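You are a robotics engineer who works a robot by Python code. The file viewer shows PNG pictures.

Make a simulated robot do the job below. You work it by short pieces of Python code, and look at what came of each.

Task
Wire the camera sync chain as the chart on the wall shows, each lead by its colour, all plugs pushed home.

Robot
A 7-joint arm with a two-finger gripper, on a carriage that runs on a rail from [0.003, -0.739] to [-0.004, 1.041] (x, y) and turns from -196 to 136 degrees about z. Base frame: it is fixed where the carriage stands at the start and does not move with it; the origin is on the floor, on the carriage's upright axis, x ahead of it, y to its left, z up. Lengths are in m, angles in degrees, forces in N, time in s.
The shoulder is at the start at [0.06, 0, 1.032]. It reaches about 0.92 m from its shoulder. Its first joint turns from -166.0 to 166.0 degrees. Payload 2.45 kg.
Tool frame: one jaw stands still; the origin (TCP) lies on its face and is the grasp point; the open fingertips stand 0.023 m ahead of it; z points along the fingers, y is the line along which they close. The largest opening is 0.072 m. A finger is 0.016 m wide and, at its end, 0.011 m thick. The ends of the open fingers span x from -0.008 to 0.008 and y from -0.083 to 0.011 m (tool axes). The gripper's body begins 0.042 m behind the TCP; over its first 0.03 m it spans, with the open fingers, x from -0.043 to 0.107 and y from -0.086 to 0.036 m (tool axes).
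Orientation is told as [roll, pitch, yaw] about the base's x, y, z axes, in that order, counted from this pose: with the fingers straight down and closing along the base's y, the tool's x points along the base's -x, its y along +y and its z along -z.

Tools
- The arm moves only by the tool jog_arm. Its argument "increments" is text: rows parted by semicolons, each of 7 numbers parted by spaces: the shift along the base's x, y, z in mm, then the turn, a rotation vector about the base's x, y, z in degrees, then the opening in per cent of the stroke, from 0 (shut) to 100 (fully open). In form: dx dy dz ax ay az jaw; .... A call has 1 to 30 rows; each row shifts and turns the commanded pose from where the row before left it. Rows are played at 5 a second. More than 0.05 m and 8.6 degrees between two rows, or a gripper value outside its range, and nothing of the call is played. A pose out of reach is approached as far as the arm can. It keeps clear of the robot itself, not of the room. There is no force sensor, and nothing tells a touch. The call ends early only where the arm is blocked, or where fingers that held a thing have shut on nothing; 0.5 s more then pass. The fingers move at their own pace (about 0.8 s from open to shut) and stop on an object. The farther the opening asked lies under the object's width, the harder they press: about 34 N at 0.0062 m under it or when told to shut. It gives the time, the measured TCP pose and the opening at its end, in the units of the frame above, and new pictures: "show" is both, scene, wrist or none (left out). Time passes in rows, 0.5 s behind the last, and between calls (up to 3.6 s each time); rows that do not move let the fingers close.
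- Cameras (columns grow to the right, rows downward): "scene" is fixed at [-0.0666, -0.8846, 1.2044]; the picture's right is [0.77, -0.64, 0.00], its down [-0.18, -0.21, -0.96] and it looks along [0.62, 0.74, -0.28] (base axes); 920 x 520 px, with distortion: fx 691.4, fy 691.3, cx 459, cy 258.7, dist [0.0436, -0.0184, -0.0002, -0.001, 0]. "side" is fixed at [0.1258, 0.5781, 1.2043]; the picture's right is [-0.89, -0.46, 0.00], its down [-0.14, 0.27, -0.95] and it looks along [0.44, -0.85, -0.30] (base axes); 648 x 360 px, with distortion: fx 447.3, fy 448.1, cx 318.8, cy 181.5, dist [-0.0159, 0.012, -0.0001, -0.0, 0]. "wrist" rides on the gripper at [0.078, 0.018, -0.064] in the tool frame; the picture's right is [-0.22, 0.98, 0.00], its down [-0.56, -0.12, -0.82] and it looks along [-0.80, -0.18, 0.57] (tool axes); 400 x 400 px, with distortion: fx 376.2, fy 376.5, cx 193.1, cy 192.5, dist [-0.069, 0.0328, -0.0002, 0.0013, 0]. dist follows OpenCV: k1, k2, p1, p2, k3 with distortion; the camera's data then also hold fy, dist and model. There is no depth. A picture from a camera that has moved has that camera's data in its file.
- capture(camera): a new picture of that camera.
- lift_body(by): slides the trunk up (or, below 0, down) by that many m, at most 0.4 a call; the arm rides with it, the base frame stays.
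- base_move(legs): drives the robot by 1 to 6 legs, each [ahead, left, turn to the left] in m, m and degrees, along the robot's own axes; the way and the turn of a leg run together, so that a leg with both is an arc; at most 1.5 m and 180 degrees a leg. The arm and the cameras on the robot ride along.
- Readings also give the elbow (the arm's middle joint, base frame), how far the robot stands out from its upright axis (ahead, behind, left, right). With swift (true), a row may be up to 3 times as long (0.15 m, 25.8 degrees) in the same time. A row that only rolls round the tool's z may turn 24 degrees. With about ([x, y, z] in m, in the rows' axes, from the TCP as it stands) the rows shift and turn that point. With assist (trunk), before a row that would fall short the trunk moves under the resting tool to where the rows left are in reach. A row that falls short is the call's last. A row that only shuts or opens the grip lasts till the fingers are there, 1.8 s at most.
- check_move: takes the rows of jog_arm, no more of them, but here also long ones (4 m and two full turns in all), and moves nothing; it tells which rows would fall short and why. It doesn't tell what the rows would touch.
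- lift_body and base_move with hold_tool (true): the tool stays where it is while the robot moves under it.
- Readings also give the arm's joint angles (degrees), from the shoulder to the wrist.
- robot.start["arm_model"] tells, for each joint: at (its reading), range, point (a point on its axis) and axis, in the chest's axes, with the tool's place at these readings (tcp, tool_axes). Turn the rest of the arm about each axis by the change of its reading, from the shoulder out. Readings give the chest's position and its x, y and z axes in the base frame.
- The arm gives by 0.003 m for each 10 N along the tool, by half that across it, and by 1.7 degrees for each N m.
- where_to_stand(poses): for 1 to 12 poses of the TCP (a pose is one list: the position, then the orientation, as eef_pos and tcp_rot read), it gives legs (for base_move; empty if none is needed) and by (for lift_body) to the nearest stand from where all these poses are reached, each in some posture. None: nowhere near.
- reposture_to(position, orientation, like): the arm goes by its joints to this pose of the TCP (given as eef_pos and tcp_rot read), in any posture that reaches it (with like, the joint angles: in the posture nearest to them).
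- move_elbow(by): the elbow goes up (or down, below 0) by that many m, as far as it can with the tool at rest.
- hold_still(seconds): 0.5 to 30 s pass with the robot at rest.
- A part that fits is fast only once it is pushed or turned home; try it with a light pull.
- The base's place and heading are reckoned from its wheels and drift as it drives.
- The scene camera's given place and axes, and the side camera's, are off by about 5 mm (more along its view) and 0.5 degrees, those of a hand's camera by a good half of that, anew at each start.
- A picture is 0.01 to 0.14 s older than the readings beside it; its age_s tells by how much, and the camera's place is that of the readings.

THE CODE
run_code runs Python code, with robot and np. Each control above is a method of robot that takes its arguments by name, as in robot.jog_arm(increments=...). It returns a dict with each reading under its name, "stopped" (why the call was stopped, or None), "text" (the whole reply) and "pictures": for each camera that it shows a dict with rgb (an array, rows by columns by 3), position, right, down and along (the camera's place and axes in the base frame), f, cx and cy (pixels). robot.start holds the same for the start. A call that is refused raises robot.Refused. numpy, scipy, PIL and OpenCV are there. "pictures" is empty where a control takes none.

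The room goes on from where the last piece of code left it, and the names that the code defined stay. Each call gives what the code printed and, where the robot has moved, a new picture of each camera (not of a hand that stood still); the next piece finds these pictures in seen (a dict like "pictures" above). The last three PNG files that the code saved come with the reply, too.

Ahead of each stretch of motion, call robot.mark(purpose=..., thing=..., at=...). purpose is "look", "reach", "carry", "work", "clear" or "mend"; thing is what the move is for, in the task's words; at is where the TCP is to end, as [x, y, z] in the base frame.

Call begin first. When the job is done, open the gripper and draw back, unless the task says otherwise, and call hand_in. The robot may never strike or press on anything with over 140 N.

Request:
begin()

```text
The code runs in /workdir/runs/start0.
t: 0.0
eef_pos: [0.2657, -0.3536, 1.1639]
tcp_rot: [0.1, 0.1, 0.0]
opening: 0.072
joint angles: [43.5, 8.2, -18.3, 103.8, -20.4, 81.1, -85.8]
elbow: [0.1199, -0.0762, 1.4329]
trunk travel left (down, up): [-0.515, 0.075]
robot x, y, heading: [-0.0012, -0.0006, -0.1]
stands out: [0.326, 0.228, 1.251, 0.95]
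chest position: [-0.0003, -0.0004, 1.0309]
chest axes: [[1.0, 0.0, 0.0], [0.0, 1.0, 0.0], [0.0, 0.0, 1.0]]
at 0 s; pictures: scene, wrist, side
```

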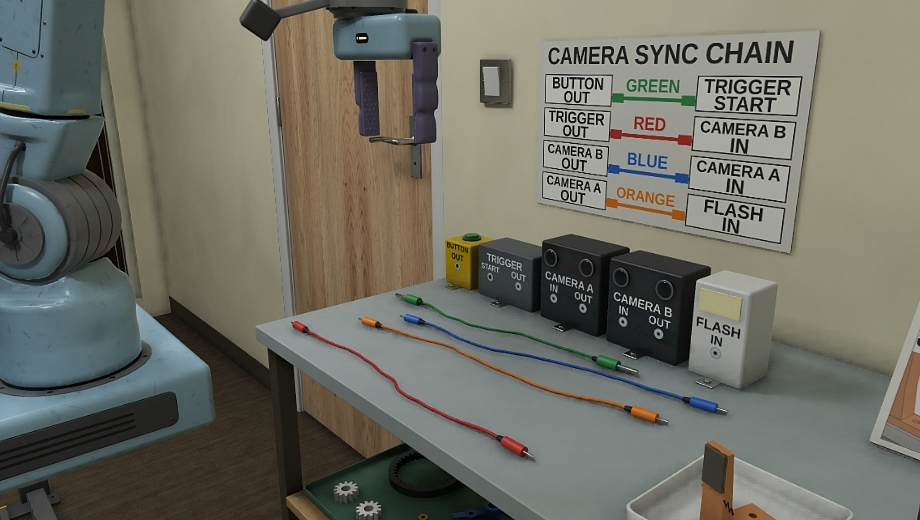

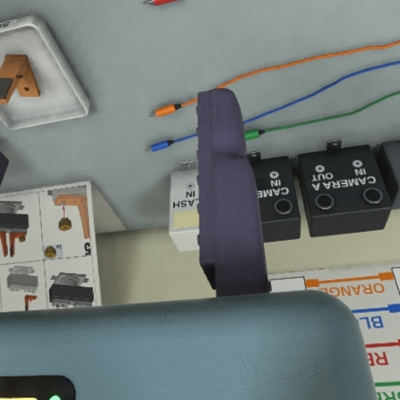

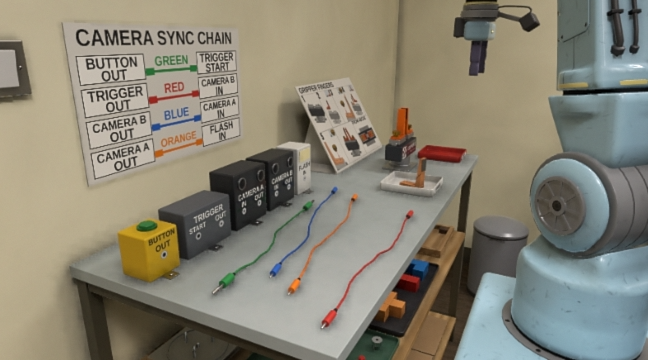

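```python
import cv2, json
from PIL import Image
s=robot.start
print(s.keys())
for k,v in s.items():
    if k not in('pictures',): print(k, v)
for k,p in s['pictures'].items():
    print(k,{a:(b if a!='rgb' else b.shape) for a,b in p.items()})
def up(rgb,box,sc,name):
    x0,y0,x1,y1=box
    im=cv2.resize(rgb[y0:y1,x0:x1],None,fx=sc,fy=sc,interpolation=cv2.INTER_CUBIC)
    Image.fromarray(im).save(name)
P=s['pictures']
up(P['scene']['rgb'],(420,200,800,440),4,'a.png')
up(P['side']['rgb'],(100,130,440,345),4,'b.png')
up(P['wrist']['rgb'],(0,0,400,400),3,'c.png')
```

```text
dict_keys(['stopped', 'text', 't', 'eef_pos', 'tcp_rot', 'opening', 'joint angles', 'elbow', 'trunk travel left (down, up)', 'robot x, y, heading', 'stands out', 'chest position', 'chest axes', 'pictures', 'arm_model'])
stopped None
text t: 0.0
eef_pos: [0.2657, -0.3536, 1.1639]
tcp_rot: [0.1, 0.1, 0.0]
opening: 0.072
joint angles: [43.5, 8.2, -18.3, 103.8, -20.4, 81.1, -85.8]
elbow: [0.1199, -0.0762, 1.4329]
trunk travel left (down, up): [-0.515, 0.075]
robot x, y, heading: [-0.0012, -0.0006, -0.1]
stands out: [0.326, 0.228, 1.251, 0.95]
chest position: [-0.0003, -0.0004, 1.0309]
chest axes: [[1.0, 0.0, 0.0], [0.0, 1.0, 0.0], [0.0, 0.0, 1.0]]
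t 0.0
eef_pos [0.2657, -0.3536, 1.1639]
tcp_rot [0.1, 0.1, 0.0]
opening 0.072
joint angles [43.5, 8.2, -18.3, 103.8, -20.4, 81.1, -85.8]
elbow [0.1199, -0.0762, 1.4329]
trunk travel left (down, up) [-0.515, 0.075]
robot x, y, heading [-0.0012, -0.0006, -0.1]
stands out [0.326, 0.228, 1.251, 0.95]
chest position [-0.0003, -0.0004, 1.0309]
chest axes [[1.0, 0.0, 0.0], [0.0, 1.0, 0.0], [0.0, 0.0, 1.0]]
arm_model {'at': [43.49, 8.17, -18.32, 103.77, -20.4, 81.06, -85.81], 'range': [[-164.0, 164.0], [-84.0, 118.0], [-147.0, 147.0], [2.0, 147.0], [-164.0, 164.0], [-164.0, 164.0], [-172.0, 172.0]], 'point': [[0.06, 0.0, -0.1684], [0.06, 0.0, 0.0], [0.0726, -0.0119, 0.1205], [0.1197, -0.0732, 0.3966], [0.1721, -0.1705, 0.3941], [0.2663, -0.3526, 0.3133], [0.2663, -0.3526, 0.2433]], 'axis': [[0.0, 0.0, -1.0], [0.6883, 0.7255, 0.0], [0.1031, -0.0978, 0.9898], [0.8791, 0.4745, -0.0447], [0.4274, -0.8264, -0.3666], [0.8636, 0.0633, -0.5001], [0.0001, 0.0, -1.0]], 'slides': [False, False, False, False, False, False, False], 'tcp': [0.2663, -0.3526, 0.1317], 'tool_axes': [[-1.0, 0.0, -0.0001], [0.0, 1.0, 0.0], [0.0001, 0.0, -1.0]]}
scene {'position': array([-0.0666, -0.8846,  1.2044]), 'right': array([ 0.7676, -0.6409,  0.    ]), 'down': array([-0.1779, -0.2131, -0.9607]), 'along': array([ 0.6157,  0.7375, -0.2776]), 'f': 691.4, 'cx': 459.0, 'cy': 258.7, 'fy': 691.3, 'dist': array([ 0.0436, -0.0184, -0.0002, -0.001 ,  0.    ]), 'model': 'radial', 'age_s': 0.118, 'rgb': (520, 920, 3)}
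wrist {'position': array([ 0.188 , -0.3346,  1.2283]), 'right': array([ 0.2196,  0.9756, -0.0011]), 'down': array([ 0.5596, -0.125 ,  0.8192]), 'along': array([ 0.7991, -0.1804, -0.5735]), 'f': 376.2, 'cx': 193.1, 'cy': 192.5, 'fy': 376.5, 'dist': array([-0.069 ,  0.0328, -0.0002,  0.0013,  0.    ]), 'model': 'radial', 'age_s': 0.044, 'rgb': (400, 400, 3)}
side {'position': array([0.1258, 0.5781, 1.2043]), 'right': array([-0.8882, -0.4595,  0.    ]), 'down': array([-0.1401,  0.2708, -0.9524]), 'along': array([ 0.4377, -0.8459, -0.3048]), 'f': 447.3, 'cx': 318.8, 'cy': 181.5, 'fy': 448.1, 'dist': array([-0.0159,  0.012 , -0.0001, -0.    ,  0.    ]), 'model': 'radial', 'age_s': 0.071, 'rgb': (360, 648, 3)}
at 0 s; pictures: a.png, b.png, c.png
```

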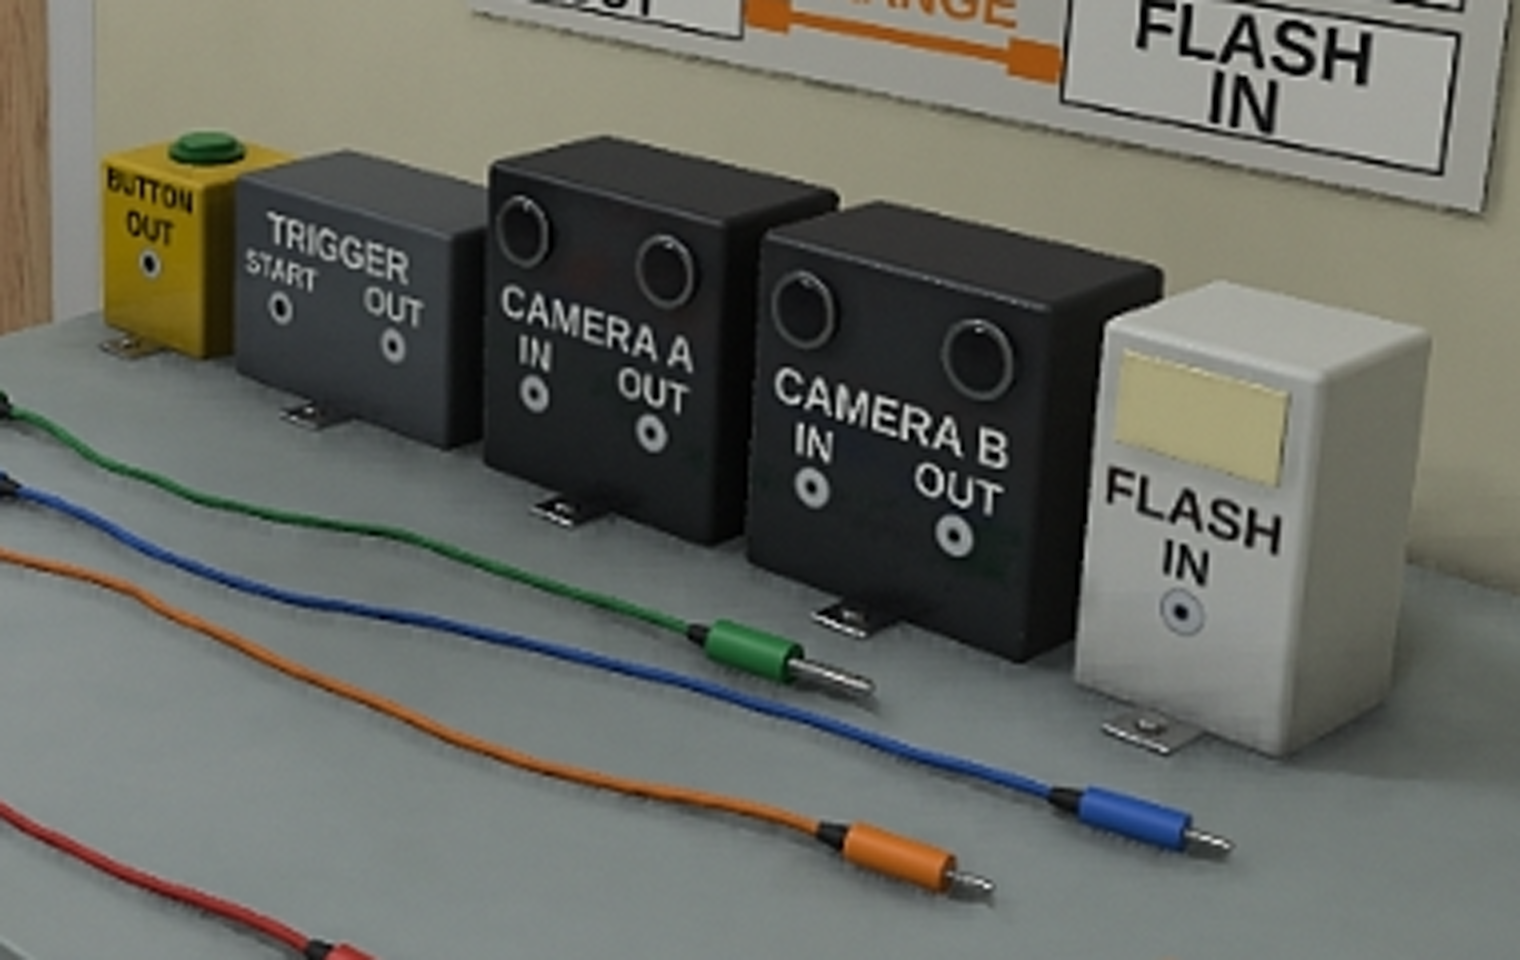

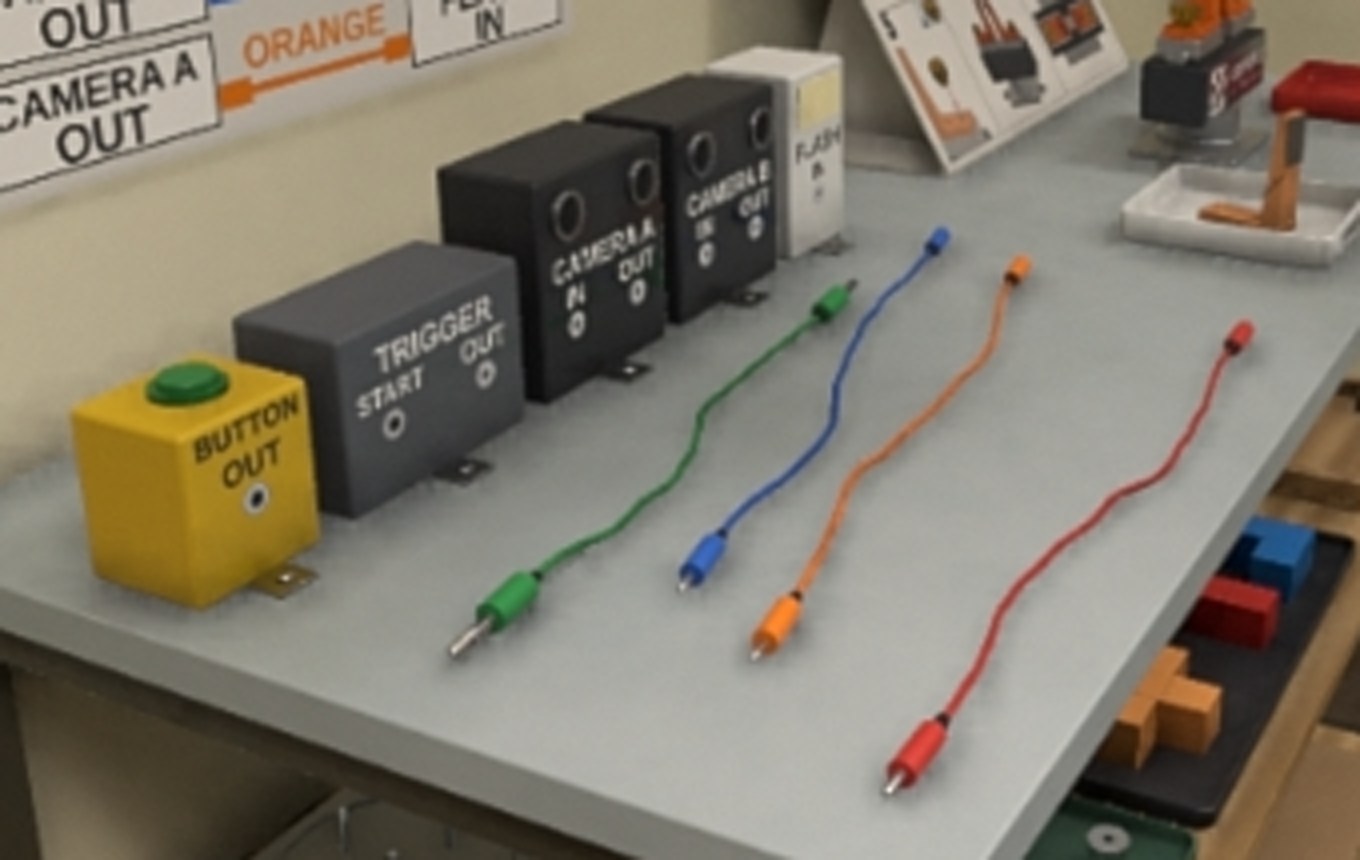

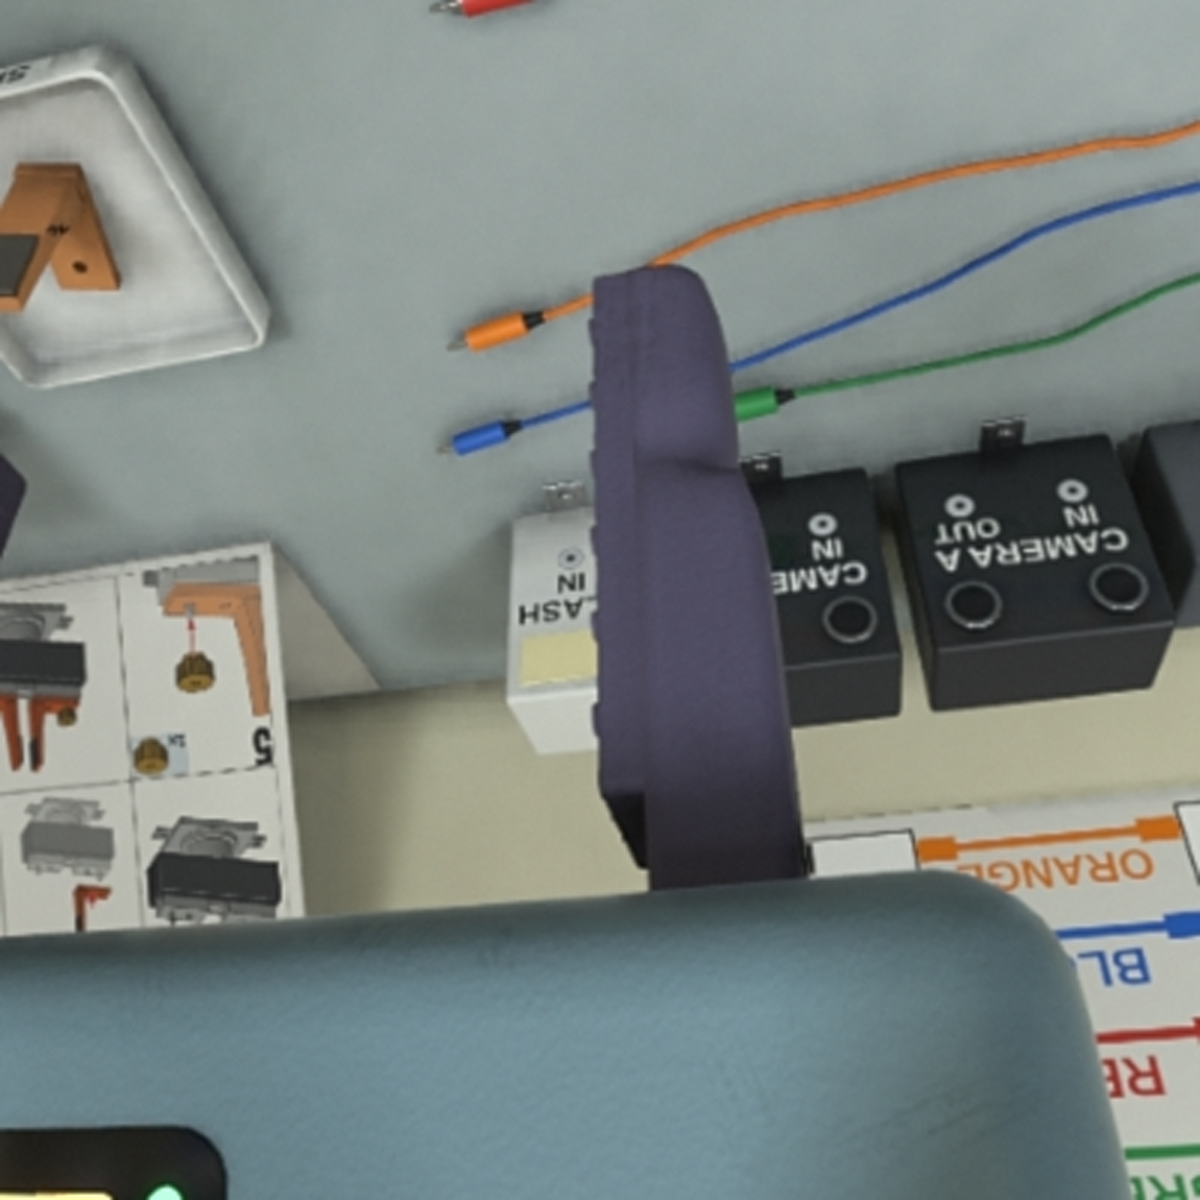

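```python
def cap(cam,n=1):
    ims=[];p=None
    for i in range(n):
        r=robot.capture(camera=cam)
        p=r['pictures'][cam]; ims.append(p['rgb'].astype(np.float32))
    p=dict(p); p['rgb']=np.clip(np.mean(ims,0)+0.5,0,255).astype(np.uint8)
    p['sd']=float(np.std(ims,0).mean()); p['reading']={k:v for k,v in r.items() if k not in('pictures',)}
    return p
S0={c:cap(c,6) for c in('scene','side','wrist')}
for c in S0: print(c,S0[c]['sd'],S0[c]['position'],S0[c]['reading']['text'])
up(S0['scene']['rgb'],(430,220,660,370),6,'a.png')
up(S0['scene']['rgb'],(570,280,800,440),6,'b.png')
up(S0['scene']['rgb'],(270,270,460,370),7,'c.png')
```

```text
scene 0.6629446148872375 [-0.0666 -0.8846  1.2044] taken
side 0.7327032089233398 [0.1258 0.5781 1.2043] taken
wrist 4.577296733856201 [ 0.188  -0.3346  1.2283] taken
at 0 s; pictures: a.png, b.png, c.png
```

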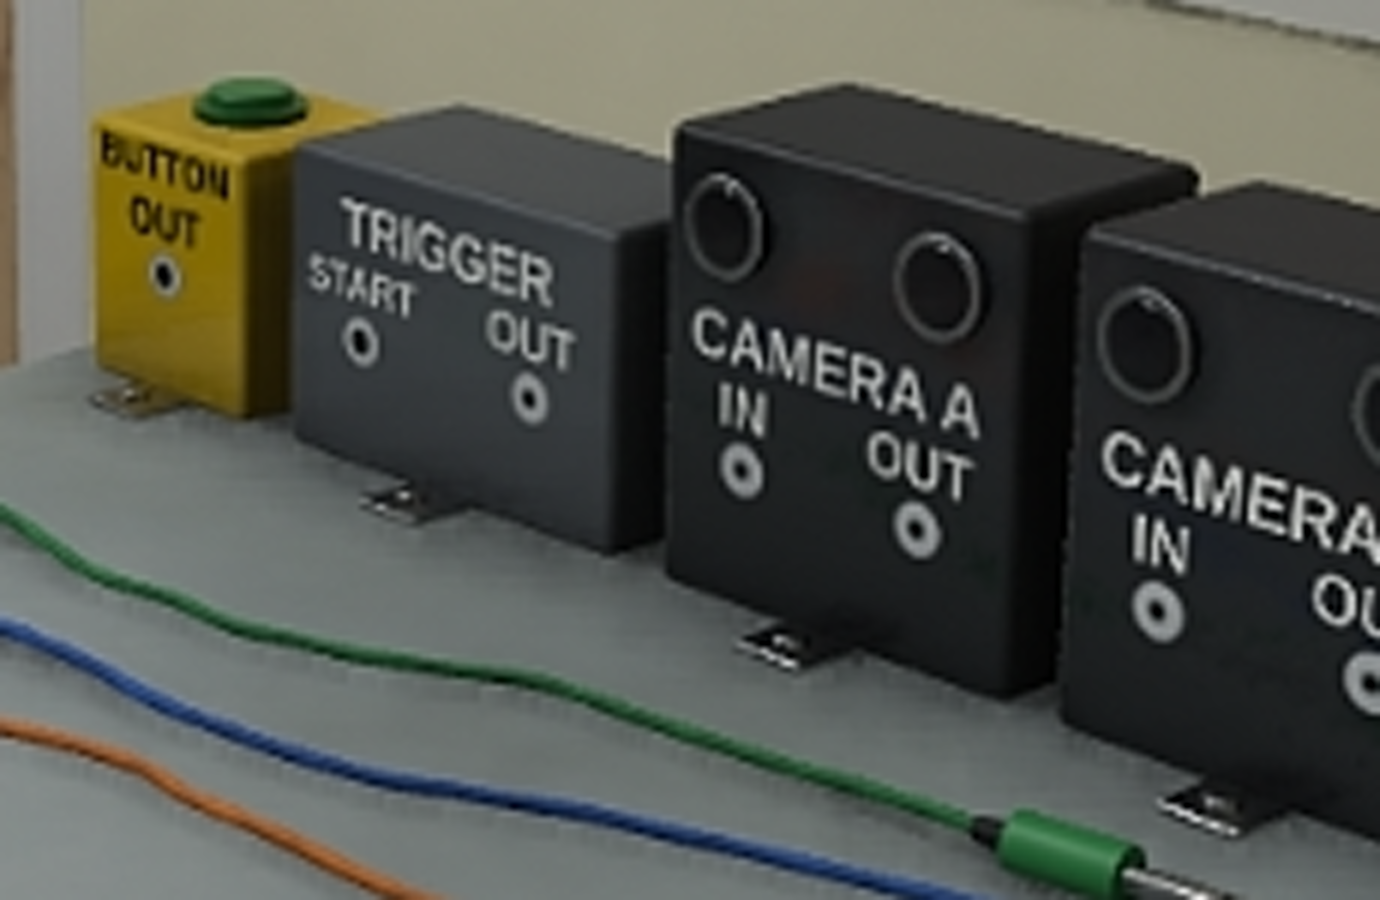

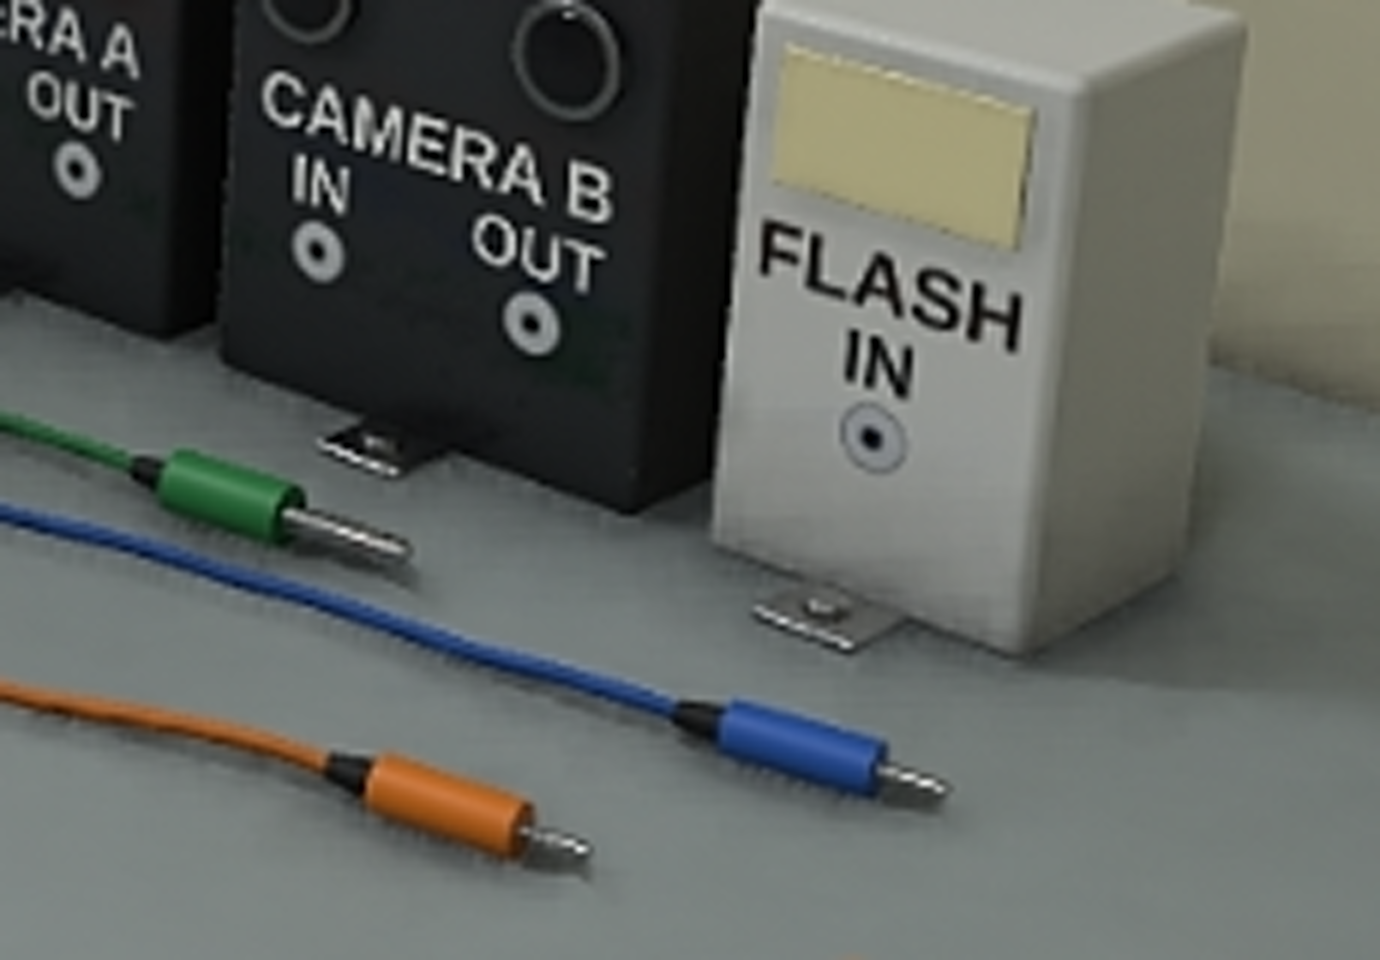

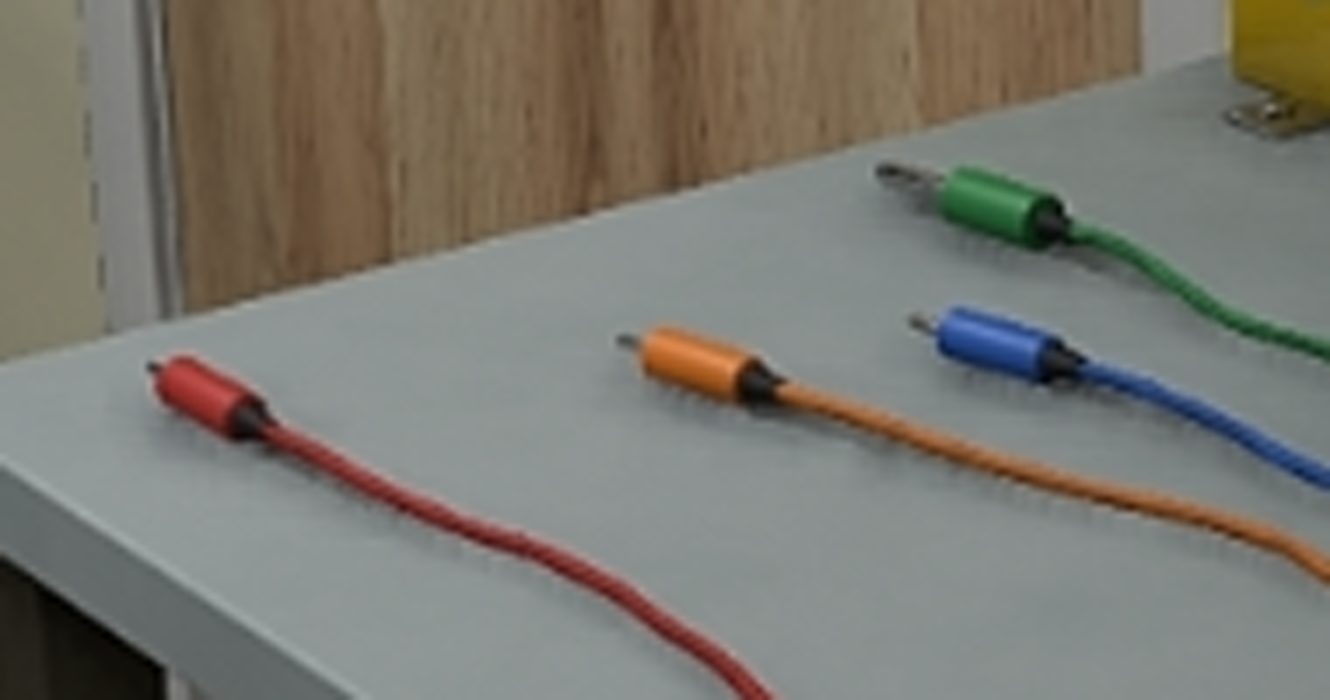

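```python
from scipy.spatial.transform import Rotation as Rot
from scipy.optimize import least_squares
def camK(p): return np.array([[p['f'],0,p['cx']],[0,p['fy'],p['cy']],[0,0,1.]])
def camR(p):
    R=np.array([p['right'],p['down'],p['along']]).T
    u,_,vt=np.linalg.svd(R); return u@vt
def proj(p,X):
    X=np.atleast_2d(np.asarray(X,float)); c=(X-p['position'])@camR(p)
    x=c[:,0]/c[:,2]; y=c[:,1]/c[:,2]; k1,k2,p1,p2,k3=p['dist']; r2=x*x+y*y
    f=1+k1*r2+k2*r2*r2+k3*r2**3
    xd=x*f+2*p1*x*y+p2*(r2+2*x*x); yd=y*f+p1*(r2+2*y*y)+2*p2*x*y
    return np.stack([p['f']*xd+p['cx'],p['fy']*yd+p['cy']],1)
def ray(p,uv):
    n=cv2.undistortPointsIter(np.array([[uv]],float),camK(p),np.array(p['dist'],float),None,None,(3,50,1e-9))[0,0]
    d=camR(p)@np.array([n[0],n[1],1]); return np.array(p['position']),d/np.linalg.norm(d)
def tri(obs):
    A=np.zeros((3,3));b=np.zeros(3)
    for p,uv in obs:
        o,d=ray(p,uv); M=np.eye(3)-np.outer(d,d); A+=M;b+=M@o
    X=np.linalg.solve(A,b)
    return X,[np.round(proj(p,X)[0]-uv,1) for p,uv in obs]
def onz(p,uv,z):
    o,d=ray(p,uv); return o+d*(z-o[2])/d[2]
def z2p(box,sc,u,v): return np.array([box[0]+(u+.5)/sc-.5,box[1]+(v+.5)/sc-.5])
np.set_printoptions(precision=4,suppress=True,linewidth=160)
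up(S0['side']['rgb'],(110,170,280,300),8,'a.png')
up(S0['side']['rgb'],(200,135,370,255),8,'b.png')
up(S0['side']['rgb'],(255,200,425,335),8,'c.png')
```

```text
at 0 s; pictures: a.png, b.png, c.png
```

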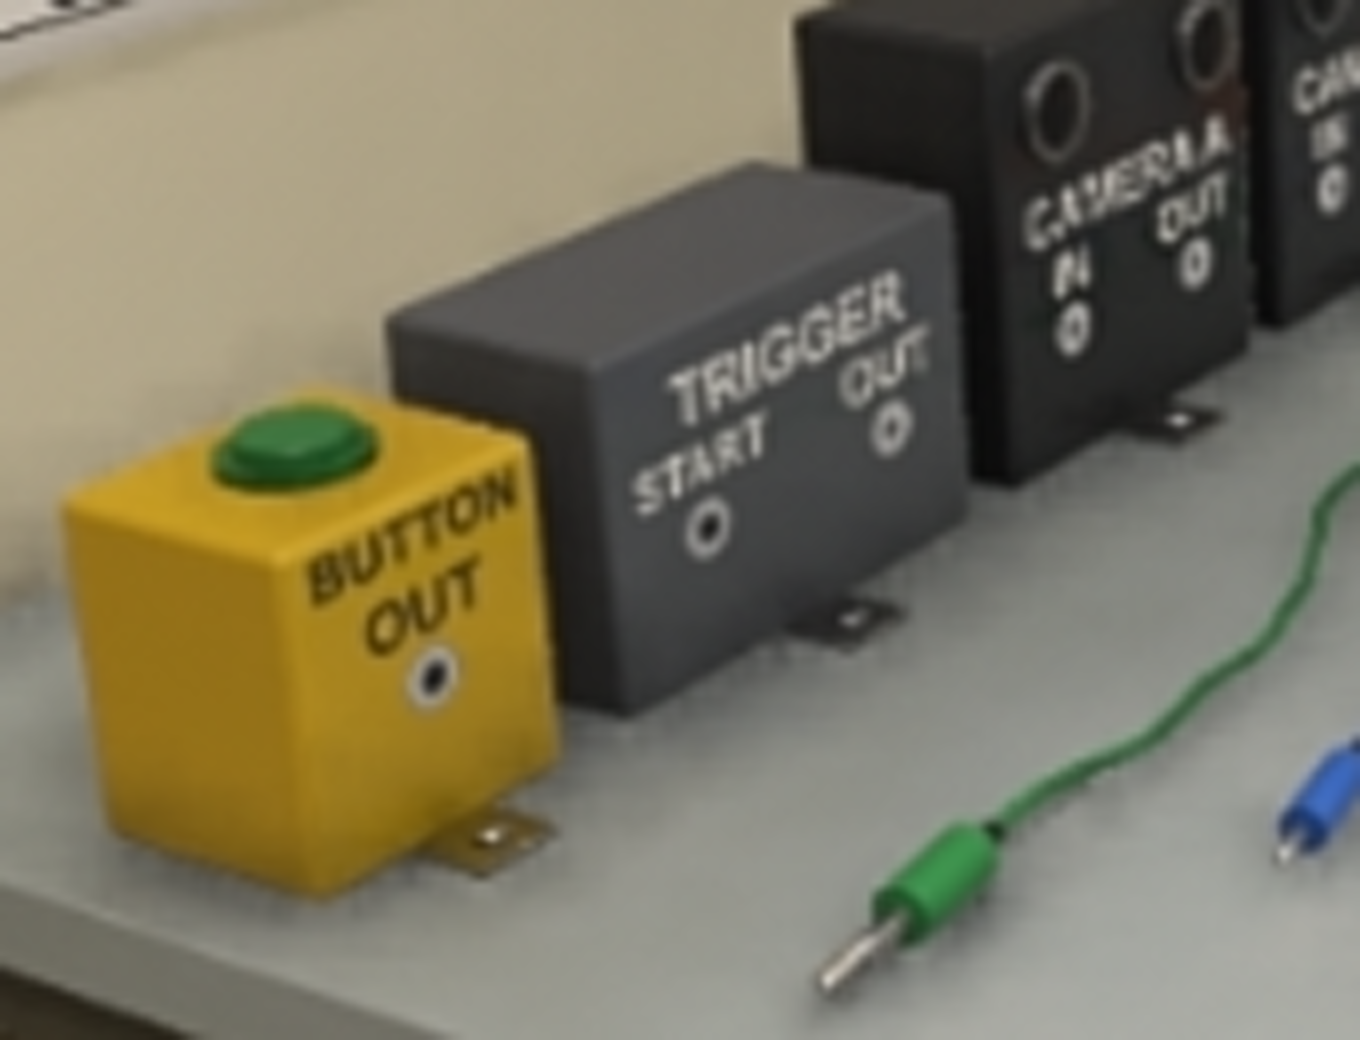

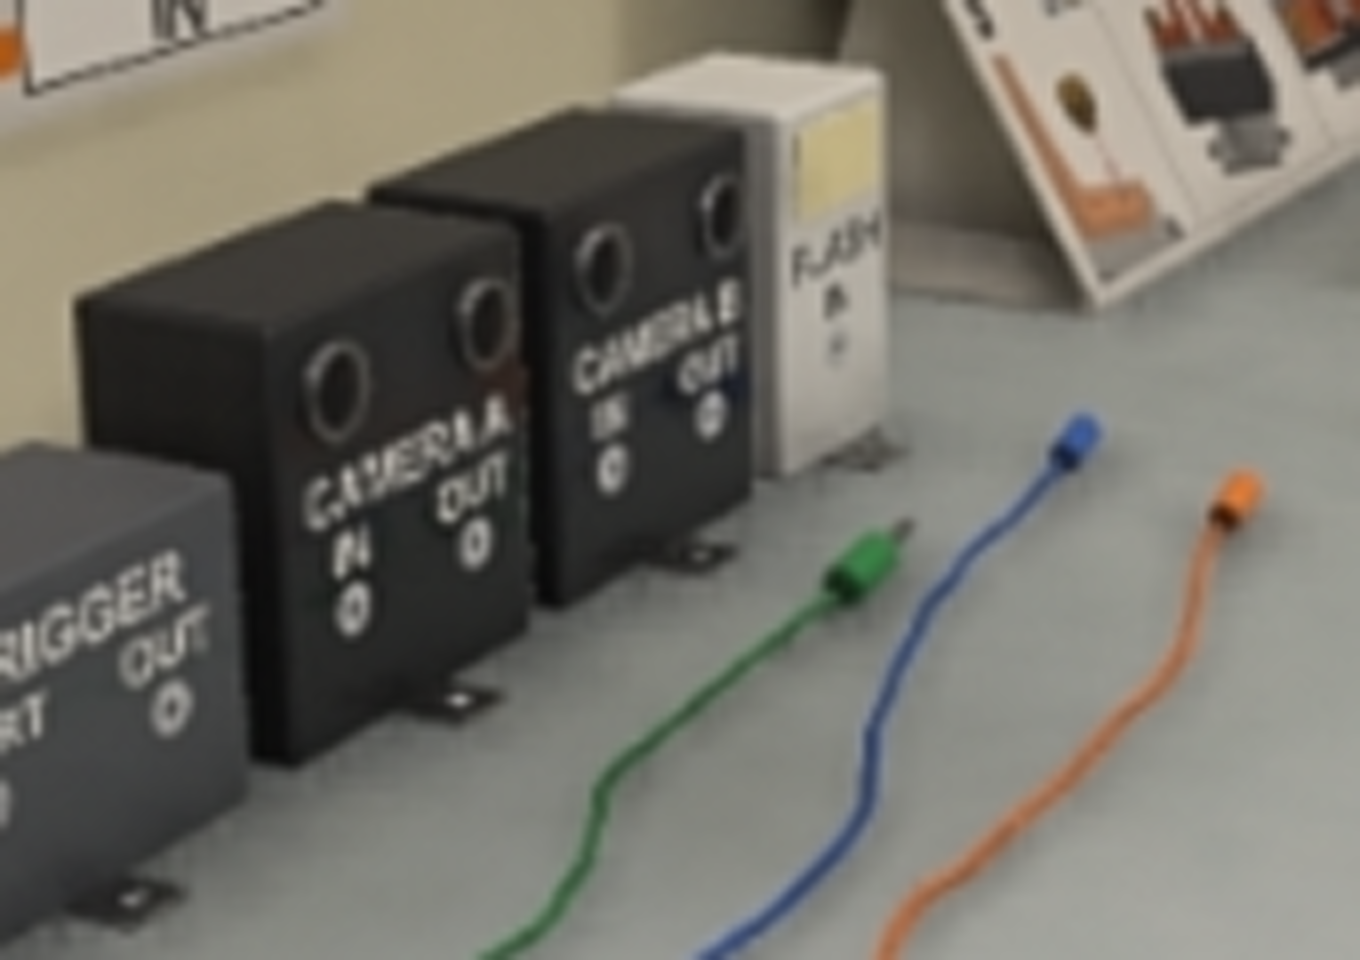

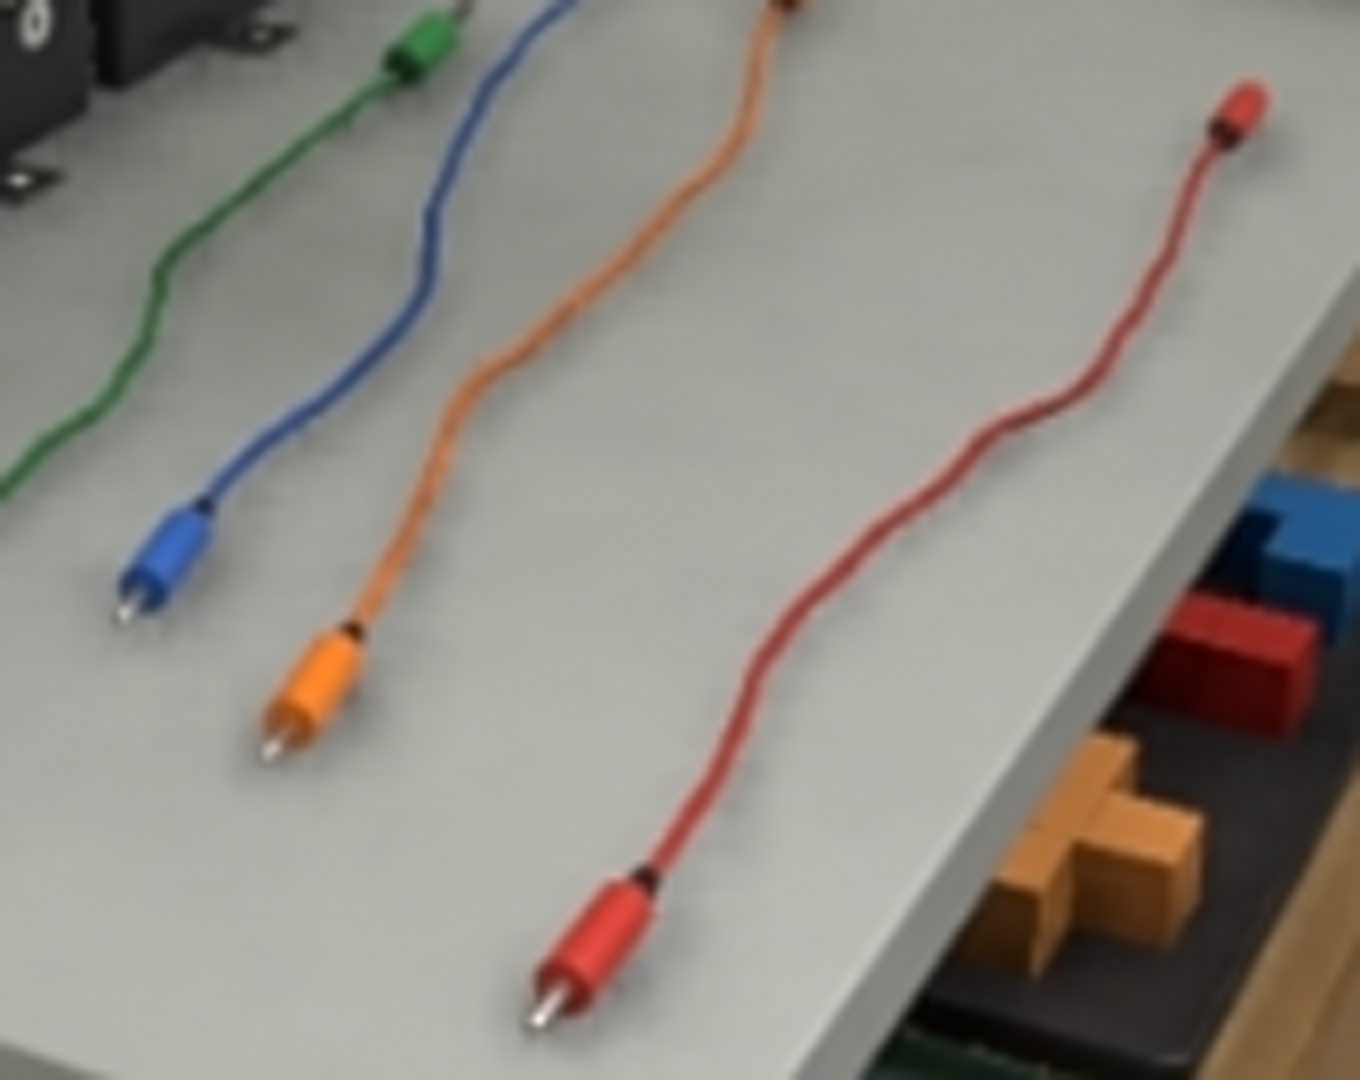

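```python
up(S0['wrist']['rgb'],(130,80,400,260),5,'d.png')
up(S0['scene']['rgb'],(460,400,580,480),8,'e.png')
up(S0['scene']['rgb'],(225,0,475,170),6,'f.png')
```

```text
at 0 s; pictures: d.png, e.png, f.png
```

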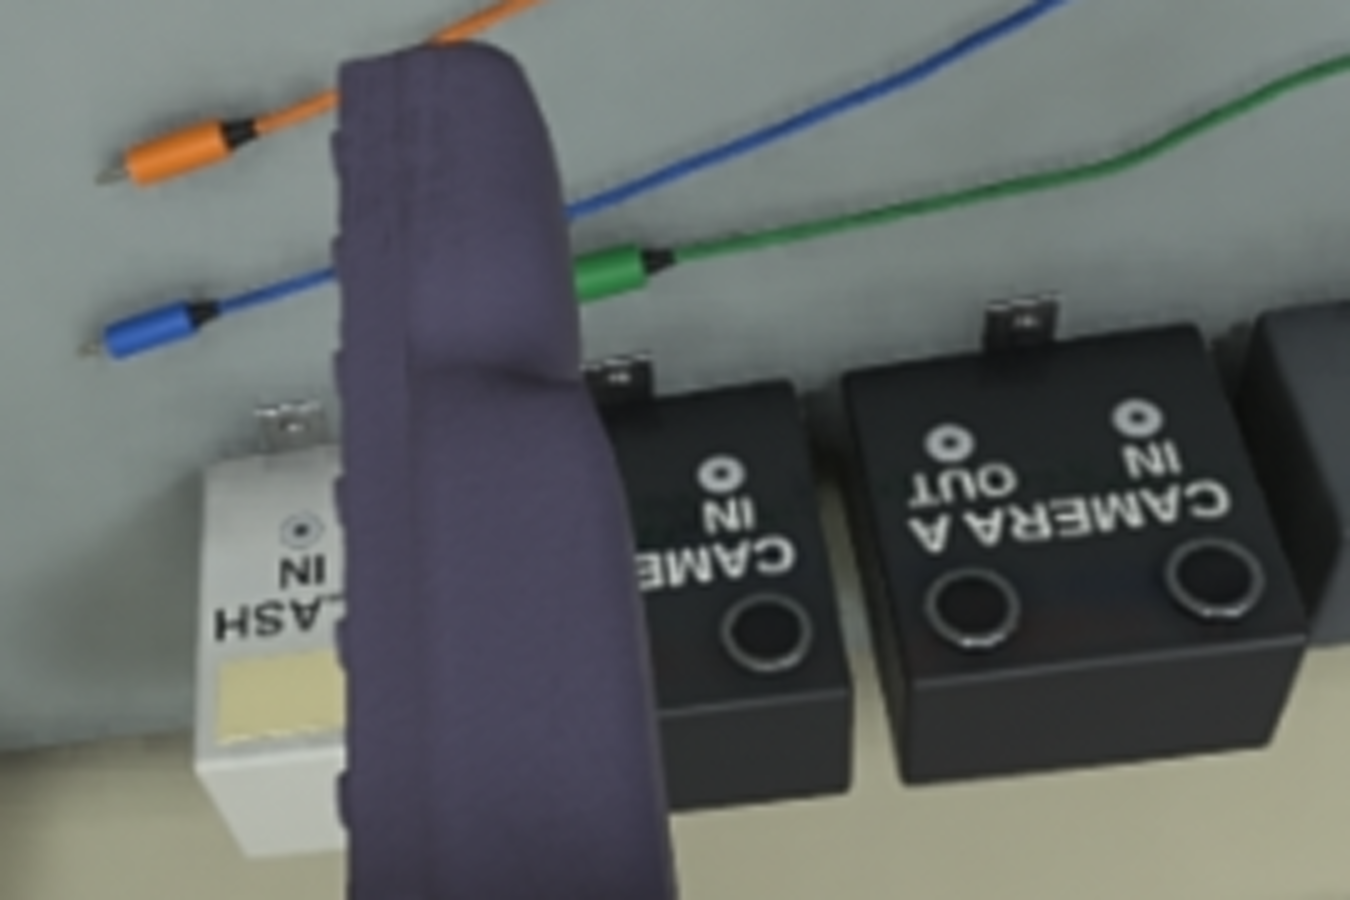

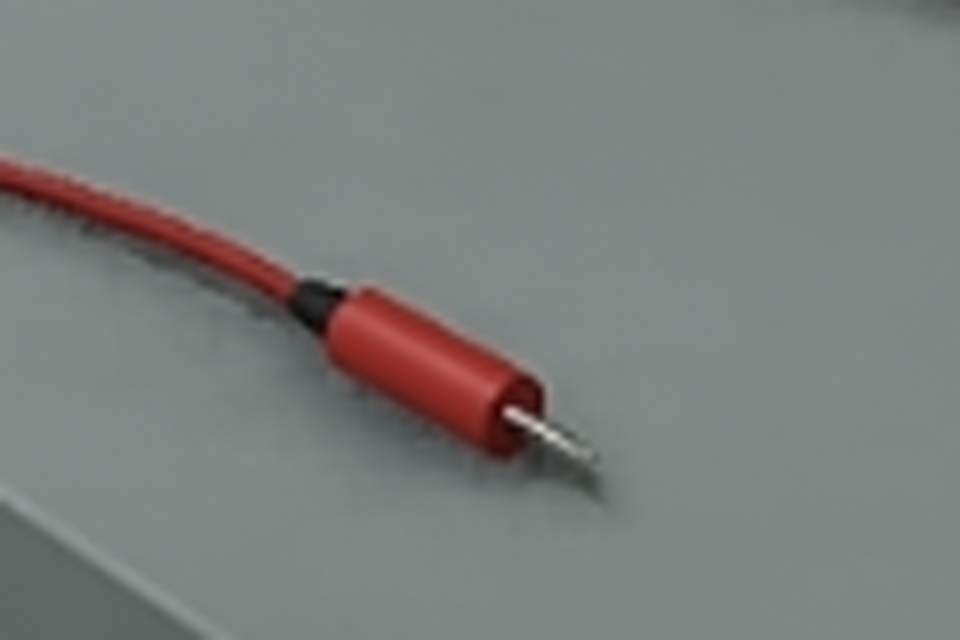

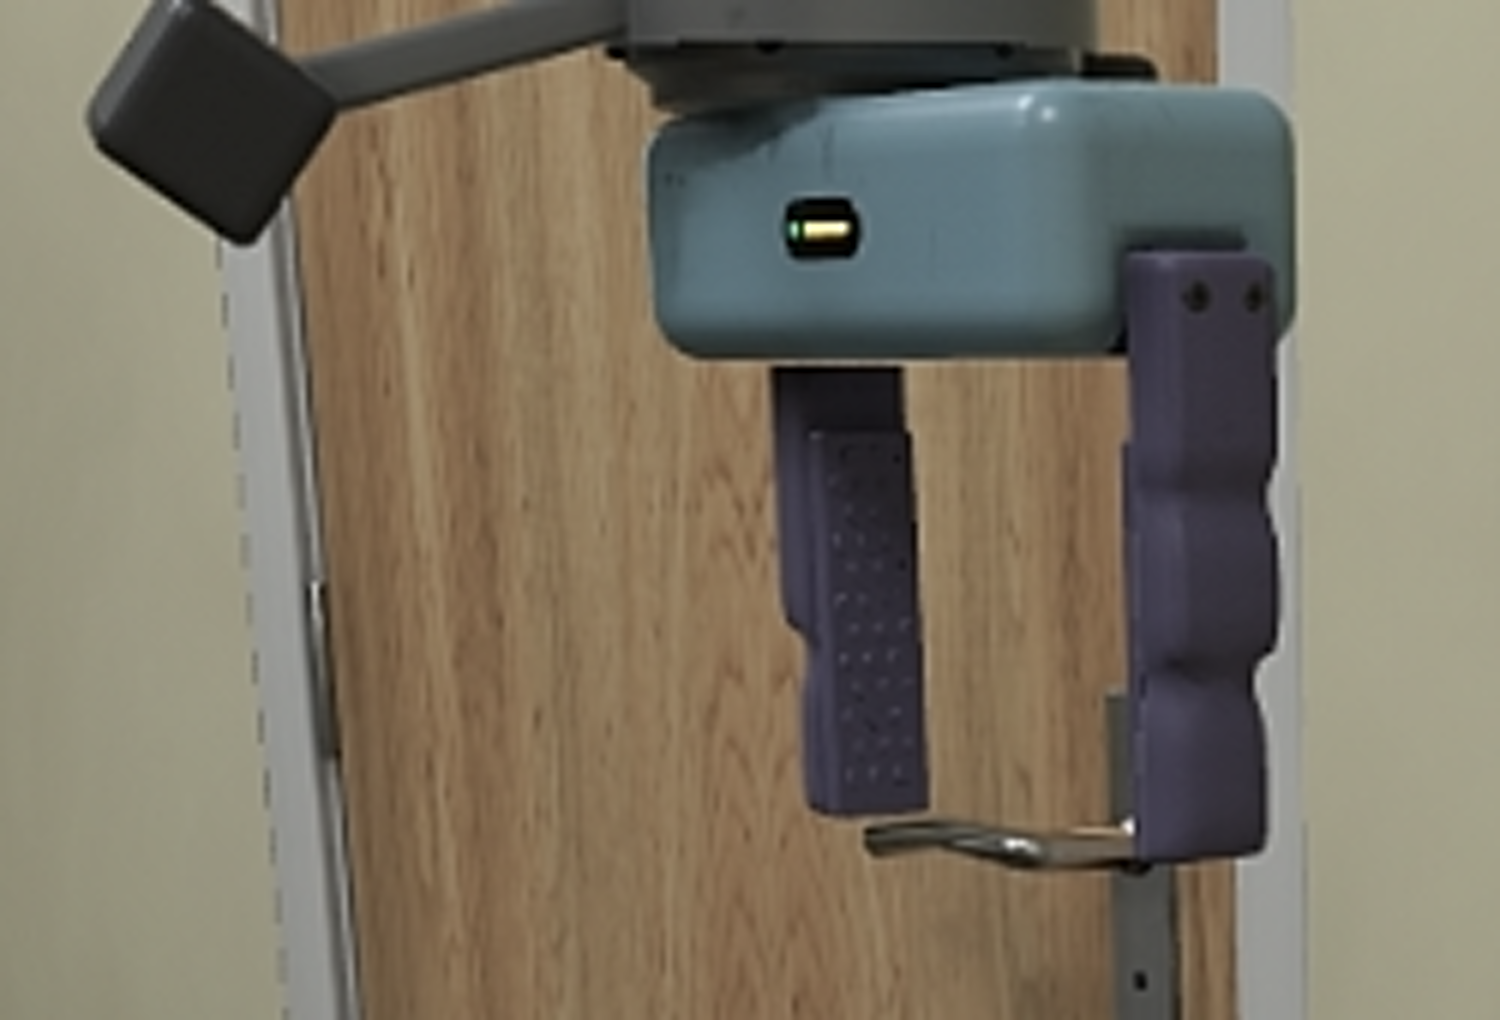

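```python
sa=lambda u,v:z2p((430,220),6,u,v); sb=lambda u,v:z2p((570,280),6,u,v); sc_=lambda u,v:z2p((270,270),7,u,v); se=lambda u,v:z2p((460,400),8,u,v); sf=lambda u,v:z2p((225,0),6,u,v)
da=lambda u,v:z2p((110,170),8,u,v); db=lambda u,v:z2p((200,135),8,u,v); dc=lambda u,v:z2p((255,200),8,u,v)
wd=lambda u,v:z2p((130,80),5,u,v)
O={
'BO':dict(scene=sa(165,275),side=da(433,677)),
'TS':dict(scene=sa(361,342),side=da(708,527)),
'TO':dict(scene=sa(530,398),side=da(891,427)),
'AI':dict(scene=sa(742,471),side=da(1072,328),wrist=wd(1137,417)),
'AO':dict(scene=sa(917,529),side=da(1195,263),wrist=wd(949,442)),
'BI':dict(scene=sb(318,251),side=db(611,468),wrist=wd(721,473)),
'BOu':dict(scene=sb(532,323),side=db(710,415)),
'FI':dict(scene=sb(873,437),side=db(837,346),wrist=wd(301,529)),
'gL_tip':dict(scene=sc_(878,170),side=da(824,982)),
'gL_front':dict(scene=sc_(955,192),side=da(903,917)),
'gL_boot':dict(scene=sc_(1070,230),side=da(998,826)),
'gR_tip':dict(scene=sb(412,552),side=db(910,523)),
'gR_boot':dict(scene=sb(133,466),side=db(835,595),wrist=wd(674,257)),
'bL_tip':dict(scene=sc_(910,320),side=dc(122,617)),
'bL_boot':dict(scene=sc_(1083,368),side=dc(208,503)),
'bR_tip':dict(scene=sb(950,791),wrist=wd(79,350)),
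'bR_boot':dict(scene=sb(676,712),side=db(1061,464),wrist=wd(218,309)),
'oL_tip':dict(scene=sc_(617,340),side=dc(268,753)),
'oL_boot':dict(scene=sc_(780,390),side=dc(356,625)),
'oR_tip':dict(scene=sb(592,851),wrist=wd(97,179)),
'oR_boot':dict(scene=sb(329,765),side=db(1219,522),wrist=wd(256,127)),
'rL_tip':dict(scene=sc_(148,366),side=dc(536,1021)),
'rL_boot':dict(scene=sc_(268,428),side=dc(651,872)),
'rR_tip':dict(scene=se(597,461),wrist=z2p((0,0),3,431,10)),
'rR_boot':dict(scene=se(295,295),side=dc(1219,141)),
}
X0={}
for k,o in O.items():
    X,r=tri([(S0[c],uv) for c,uv in o.items()]); X0[k]=X; print(k,X,r)
```

```text
BO [0.7136 0.0576 0.8348] [array([-0.8,  1.7]), array([-0.7, -1.7])]
TS [ 0.713  -0.0327  0.8353] [array([-0.8,  1.7]), array([-0.7, -1.5])]
TO [ 0.7128 -0.1029  0.8359] [array([-0.9,  1.9]), array([-0.7, -1.5])]
AI [ 0.7118 -0.1792  0.8363] [array([-2.9,  1.3]), array([-1.1, -0.9]), array([-2.4,  0.8])]
AO [ 0.7117 -0.2396  0.8364] [array([-2.9,  1.8]), array([-1.1, -1.1]), array([-2. ,  0.7])]
BI [ 0.7121 -0.3149  0.8365] [array([-2.7,  2. ]), array([-1., -1.]), array([-1.7,  0.6])]
BOu [ 0.7123 -0.3776  0.8367] [array([-1.2,  2.7]), array([-0.6, -1.4])]
FI [ 0.712  -0.4609  0.8369] [array([-2.6,  2.9]), array([-0.9, -1.2]), array([-1.1,  0.5])]
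gL_tip [0.5869 0.0773 0.8025] [array([-0.9,  1.5]), array([-0.9, -1.7])]
gL_front [0.5897 0.0486 0.8029] [array([-1.2,  2. ]), array([-1.1, -2. ])]
gL_boot [0.5951 0.008  0.8031] [array([-1.1,  1.9]), array([-1. , -1.8])]
gR_tip [ 0.6473 -0.3943  0.8047] [array([-1.5,  3.1]), array([-0.7, -1.5])]
gR_boot [ 0.6366 -0.3224  0.8048] [array([-3.1,  1.9]), array([-1.2, -1.1]), array([-1.9,  0.5])]
bL_tip [ 0.5327 -0.013   0.8011] [array([-1.3,  2. ]), array([-1.1, -1.8])]
bL_boot [ 0.543  -0.0657  0.8022] [array([-1.4,  2.1]), array([-1. , -1.8])]
bR_tip [ 0.6439 -0.5219  0.8032] [array([-2.1,  2.3]), array([-0.4,  2.1])]
bR_boot [ 0.6296 -0.47    0.8035] [array([-2.5,  2.5]), array([-1. , -1.1]), array([-1.1,  0.3])]
oL_tip [0.4743 0.0206 0.8011] [array([-1.3,  1.8]), array([-1.2, -1.8])]
oL_boot [ 0.4836 -0.0324  0.8021] [array([-1.5,  2. ]), array([-1.2, -1.8])]
oR_tip [ 0.5696 -0.4912  0.8034] [array([-2.3,  2.2]), array([-0.4,  2.4])]
oR_boot [ 0.5569 -0.4388  0.8036] [array([-3. ,  2.4]), array([-0.9, -0.8]), array([-1.3,  1. ])]
rL_tip [0.3843 0.0754 0.8008] [array([-1.9,  1.9]), array([-1.8, -2.3])]
rL_boot [0.3859 0.0226 0.8013] [array([-2.1,  2.2]), array([-1.8, -2.3])]
rR_tip [ 0.3996 -0.4433  0.8022] [array([-3.4,  2.1]), array([-0.6,  3.8])]
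rR_boot [ 0.395  -0.3919  0.8036] [array([-2.2,  3.1]), array([-1.1, -1.4])]
at 0 s; pictures: none, as the robot has not moved
```

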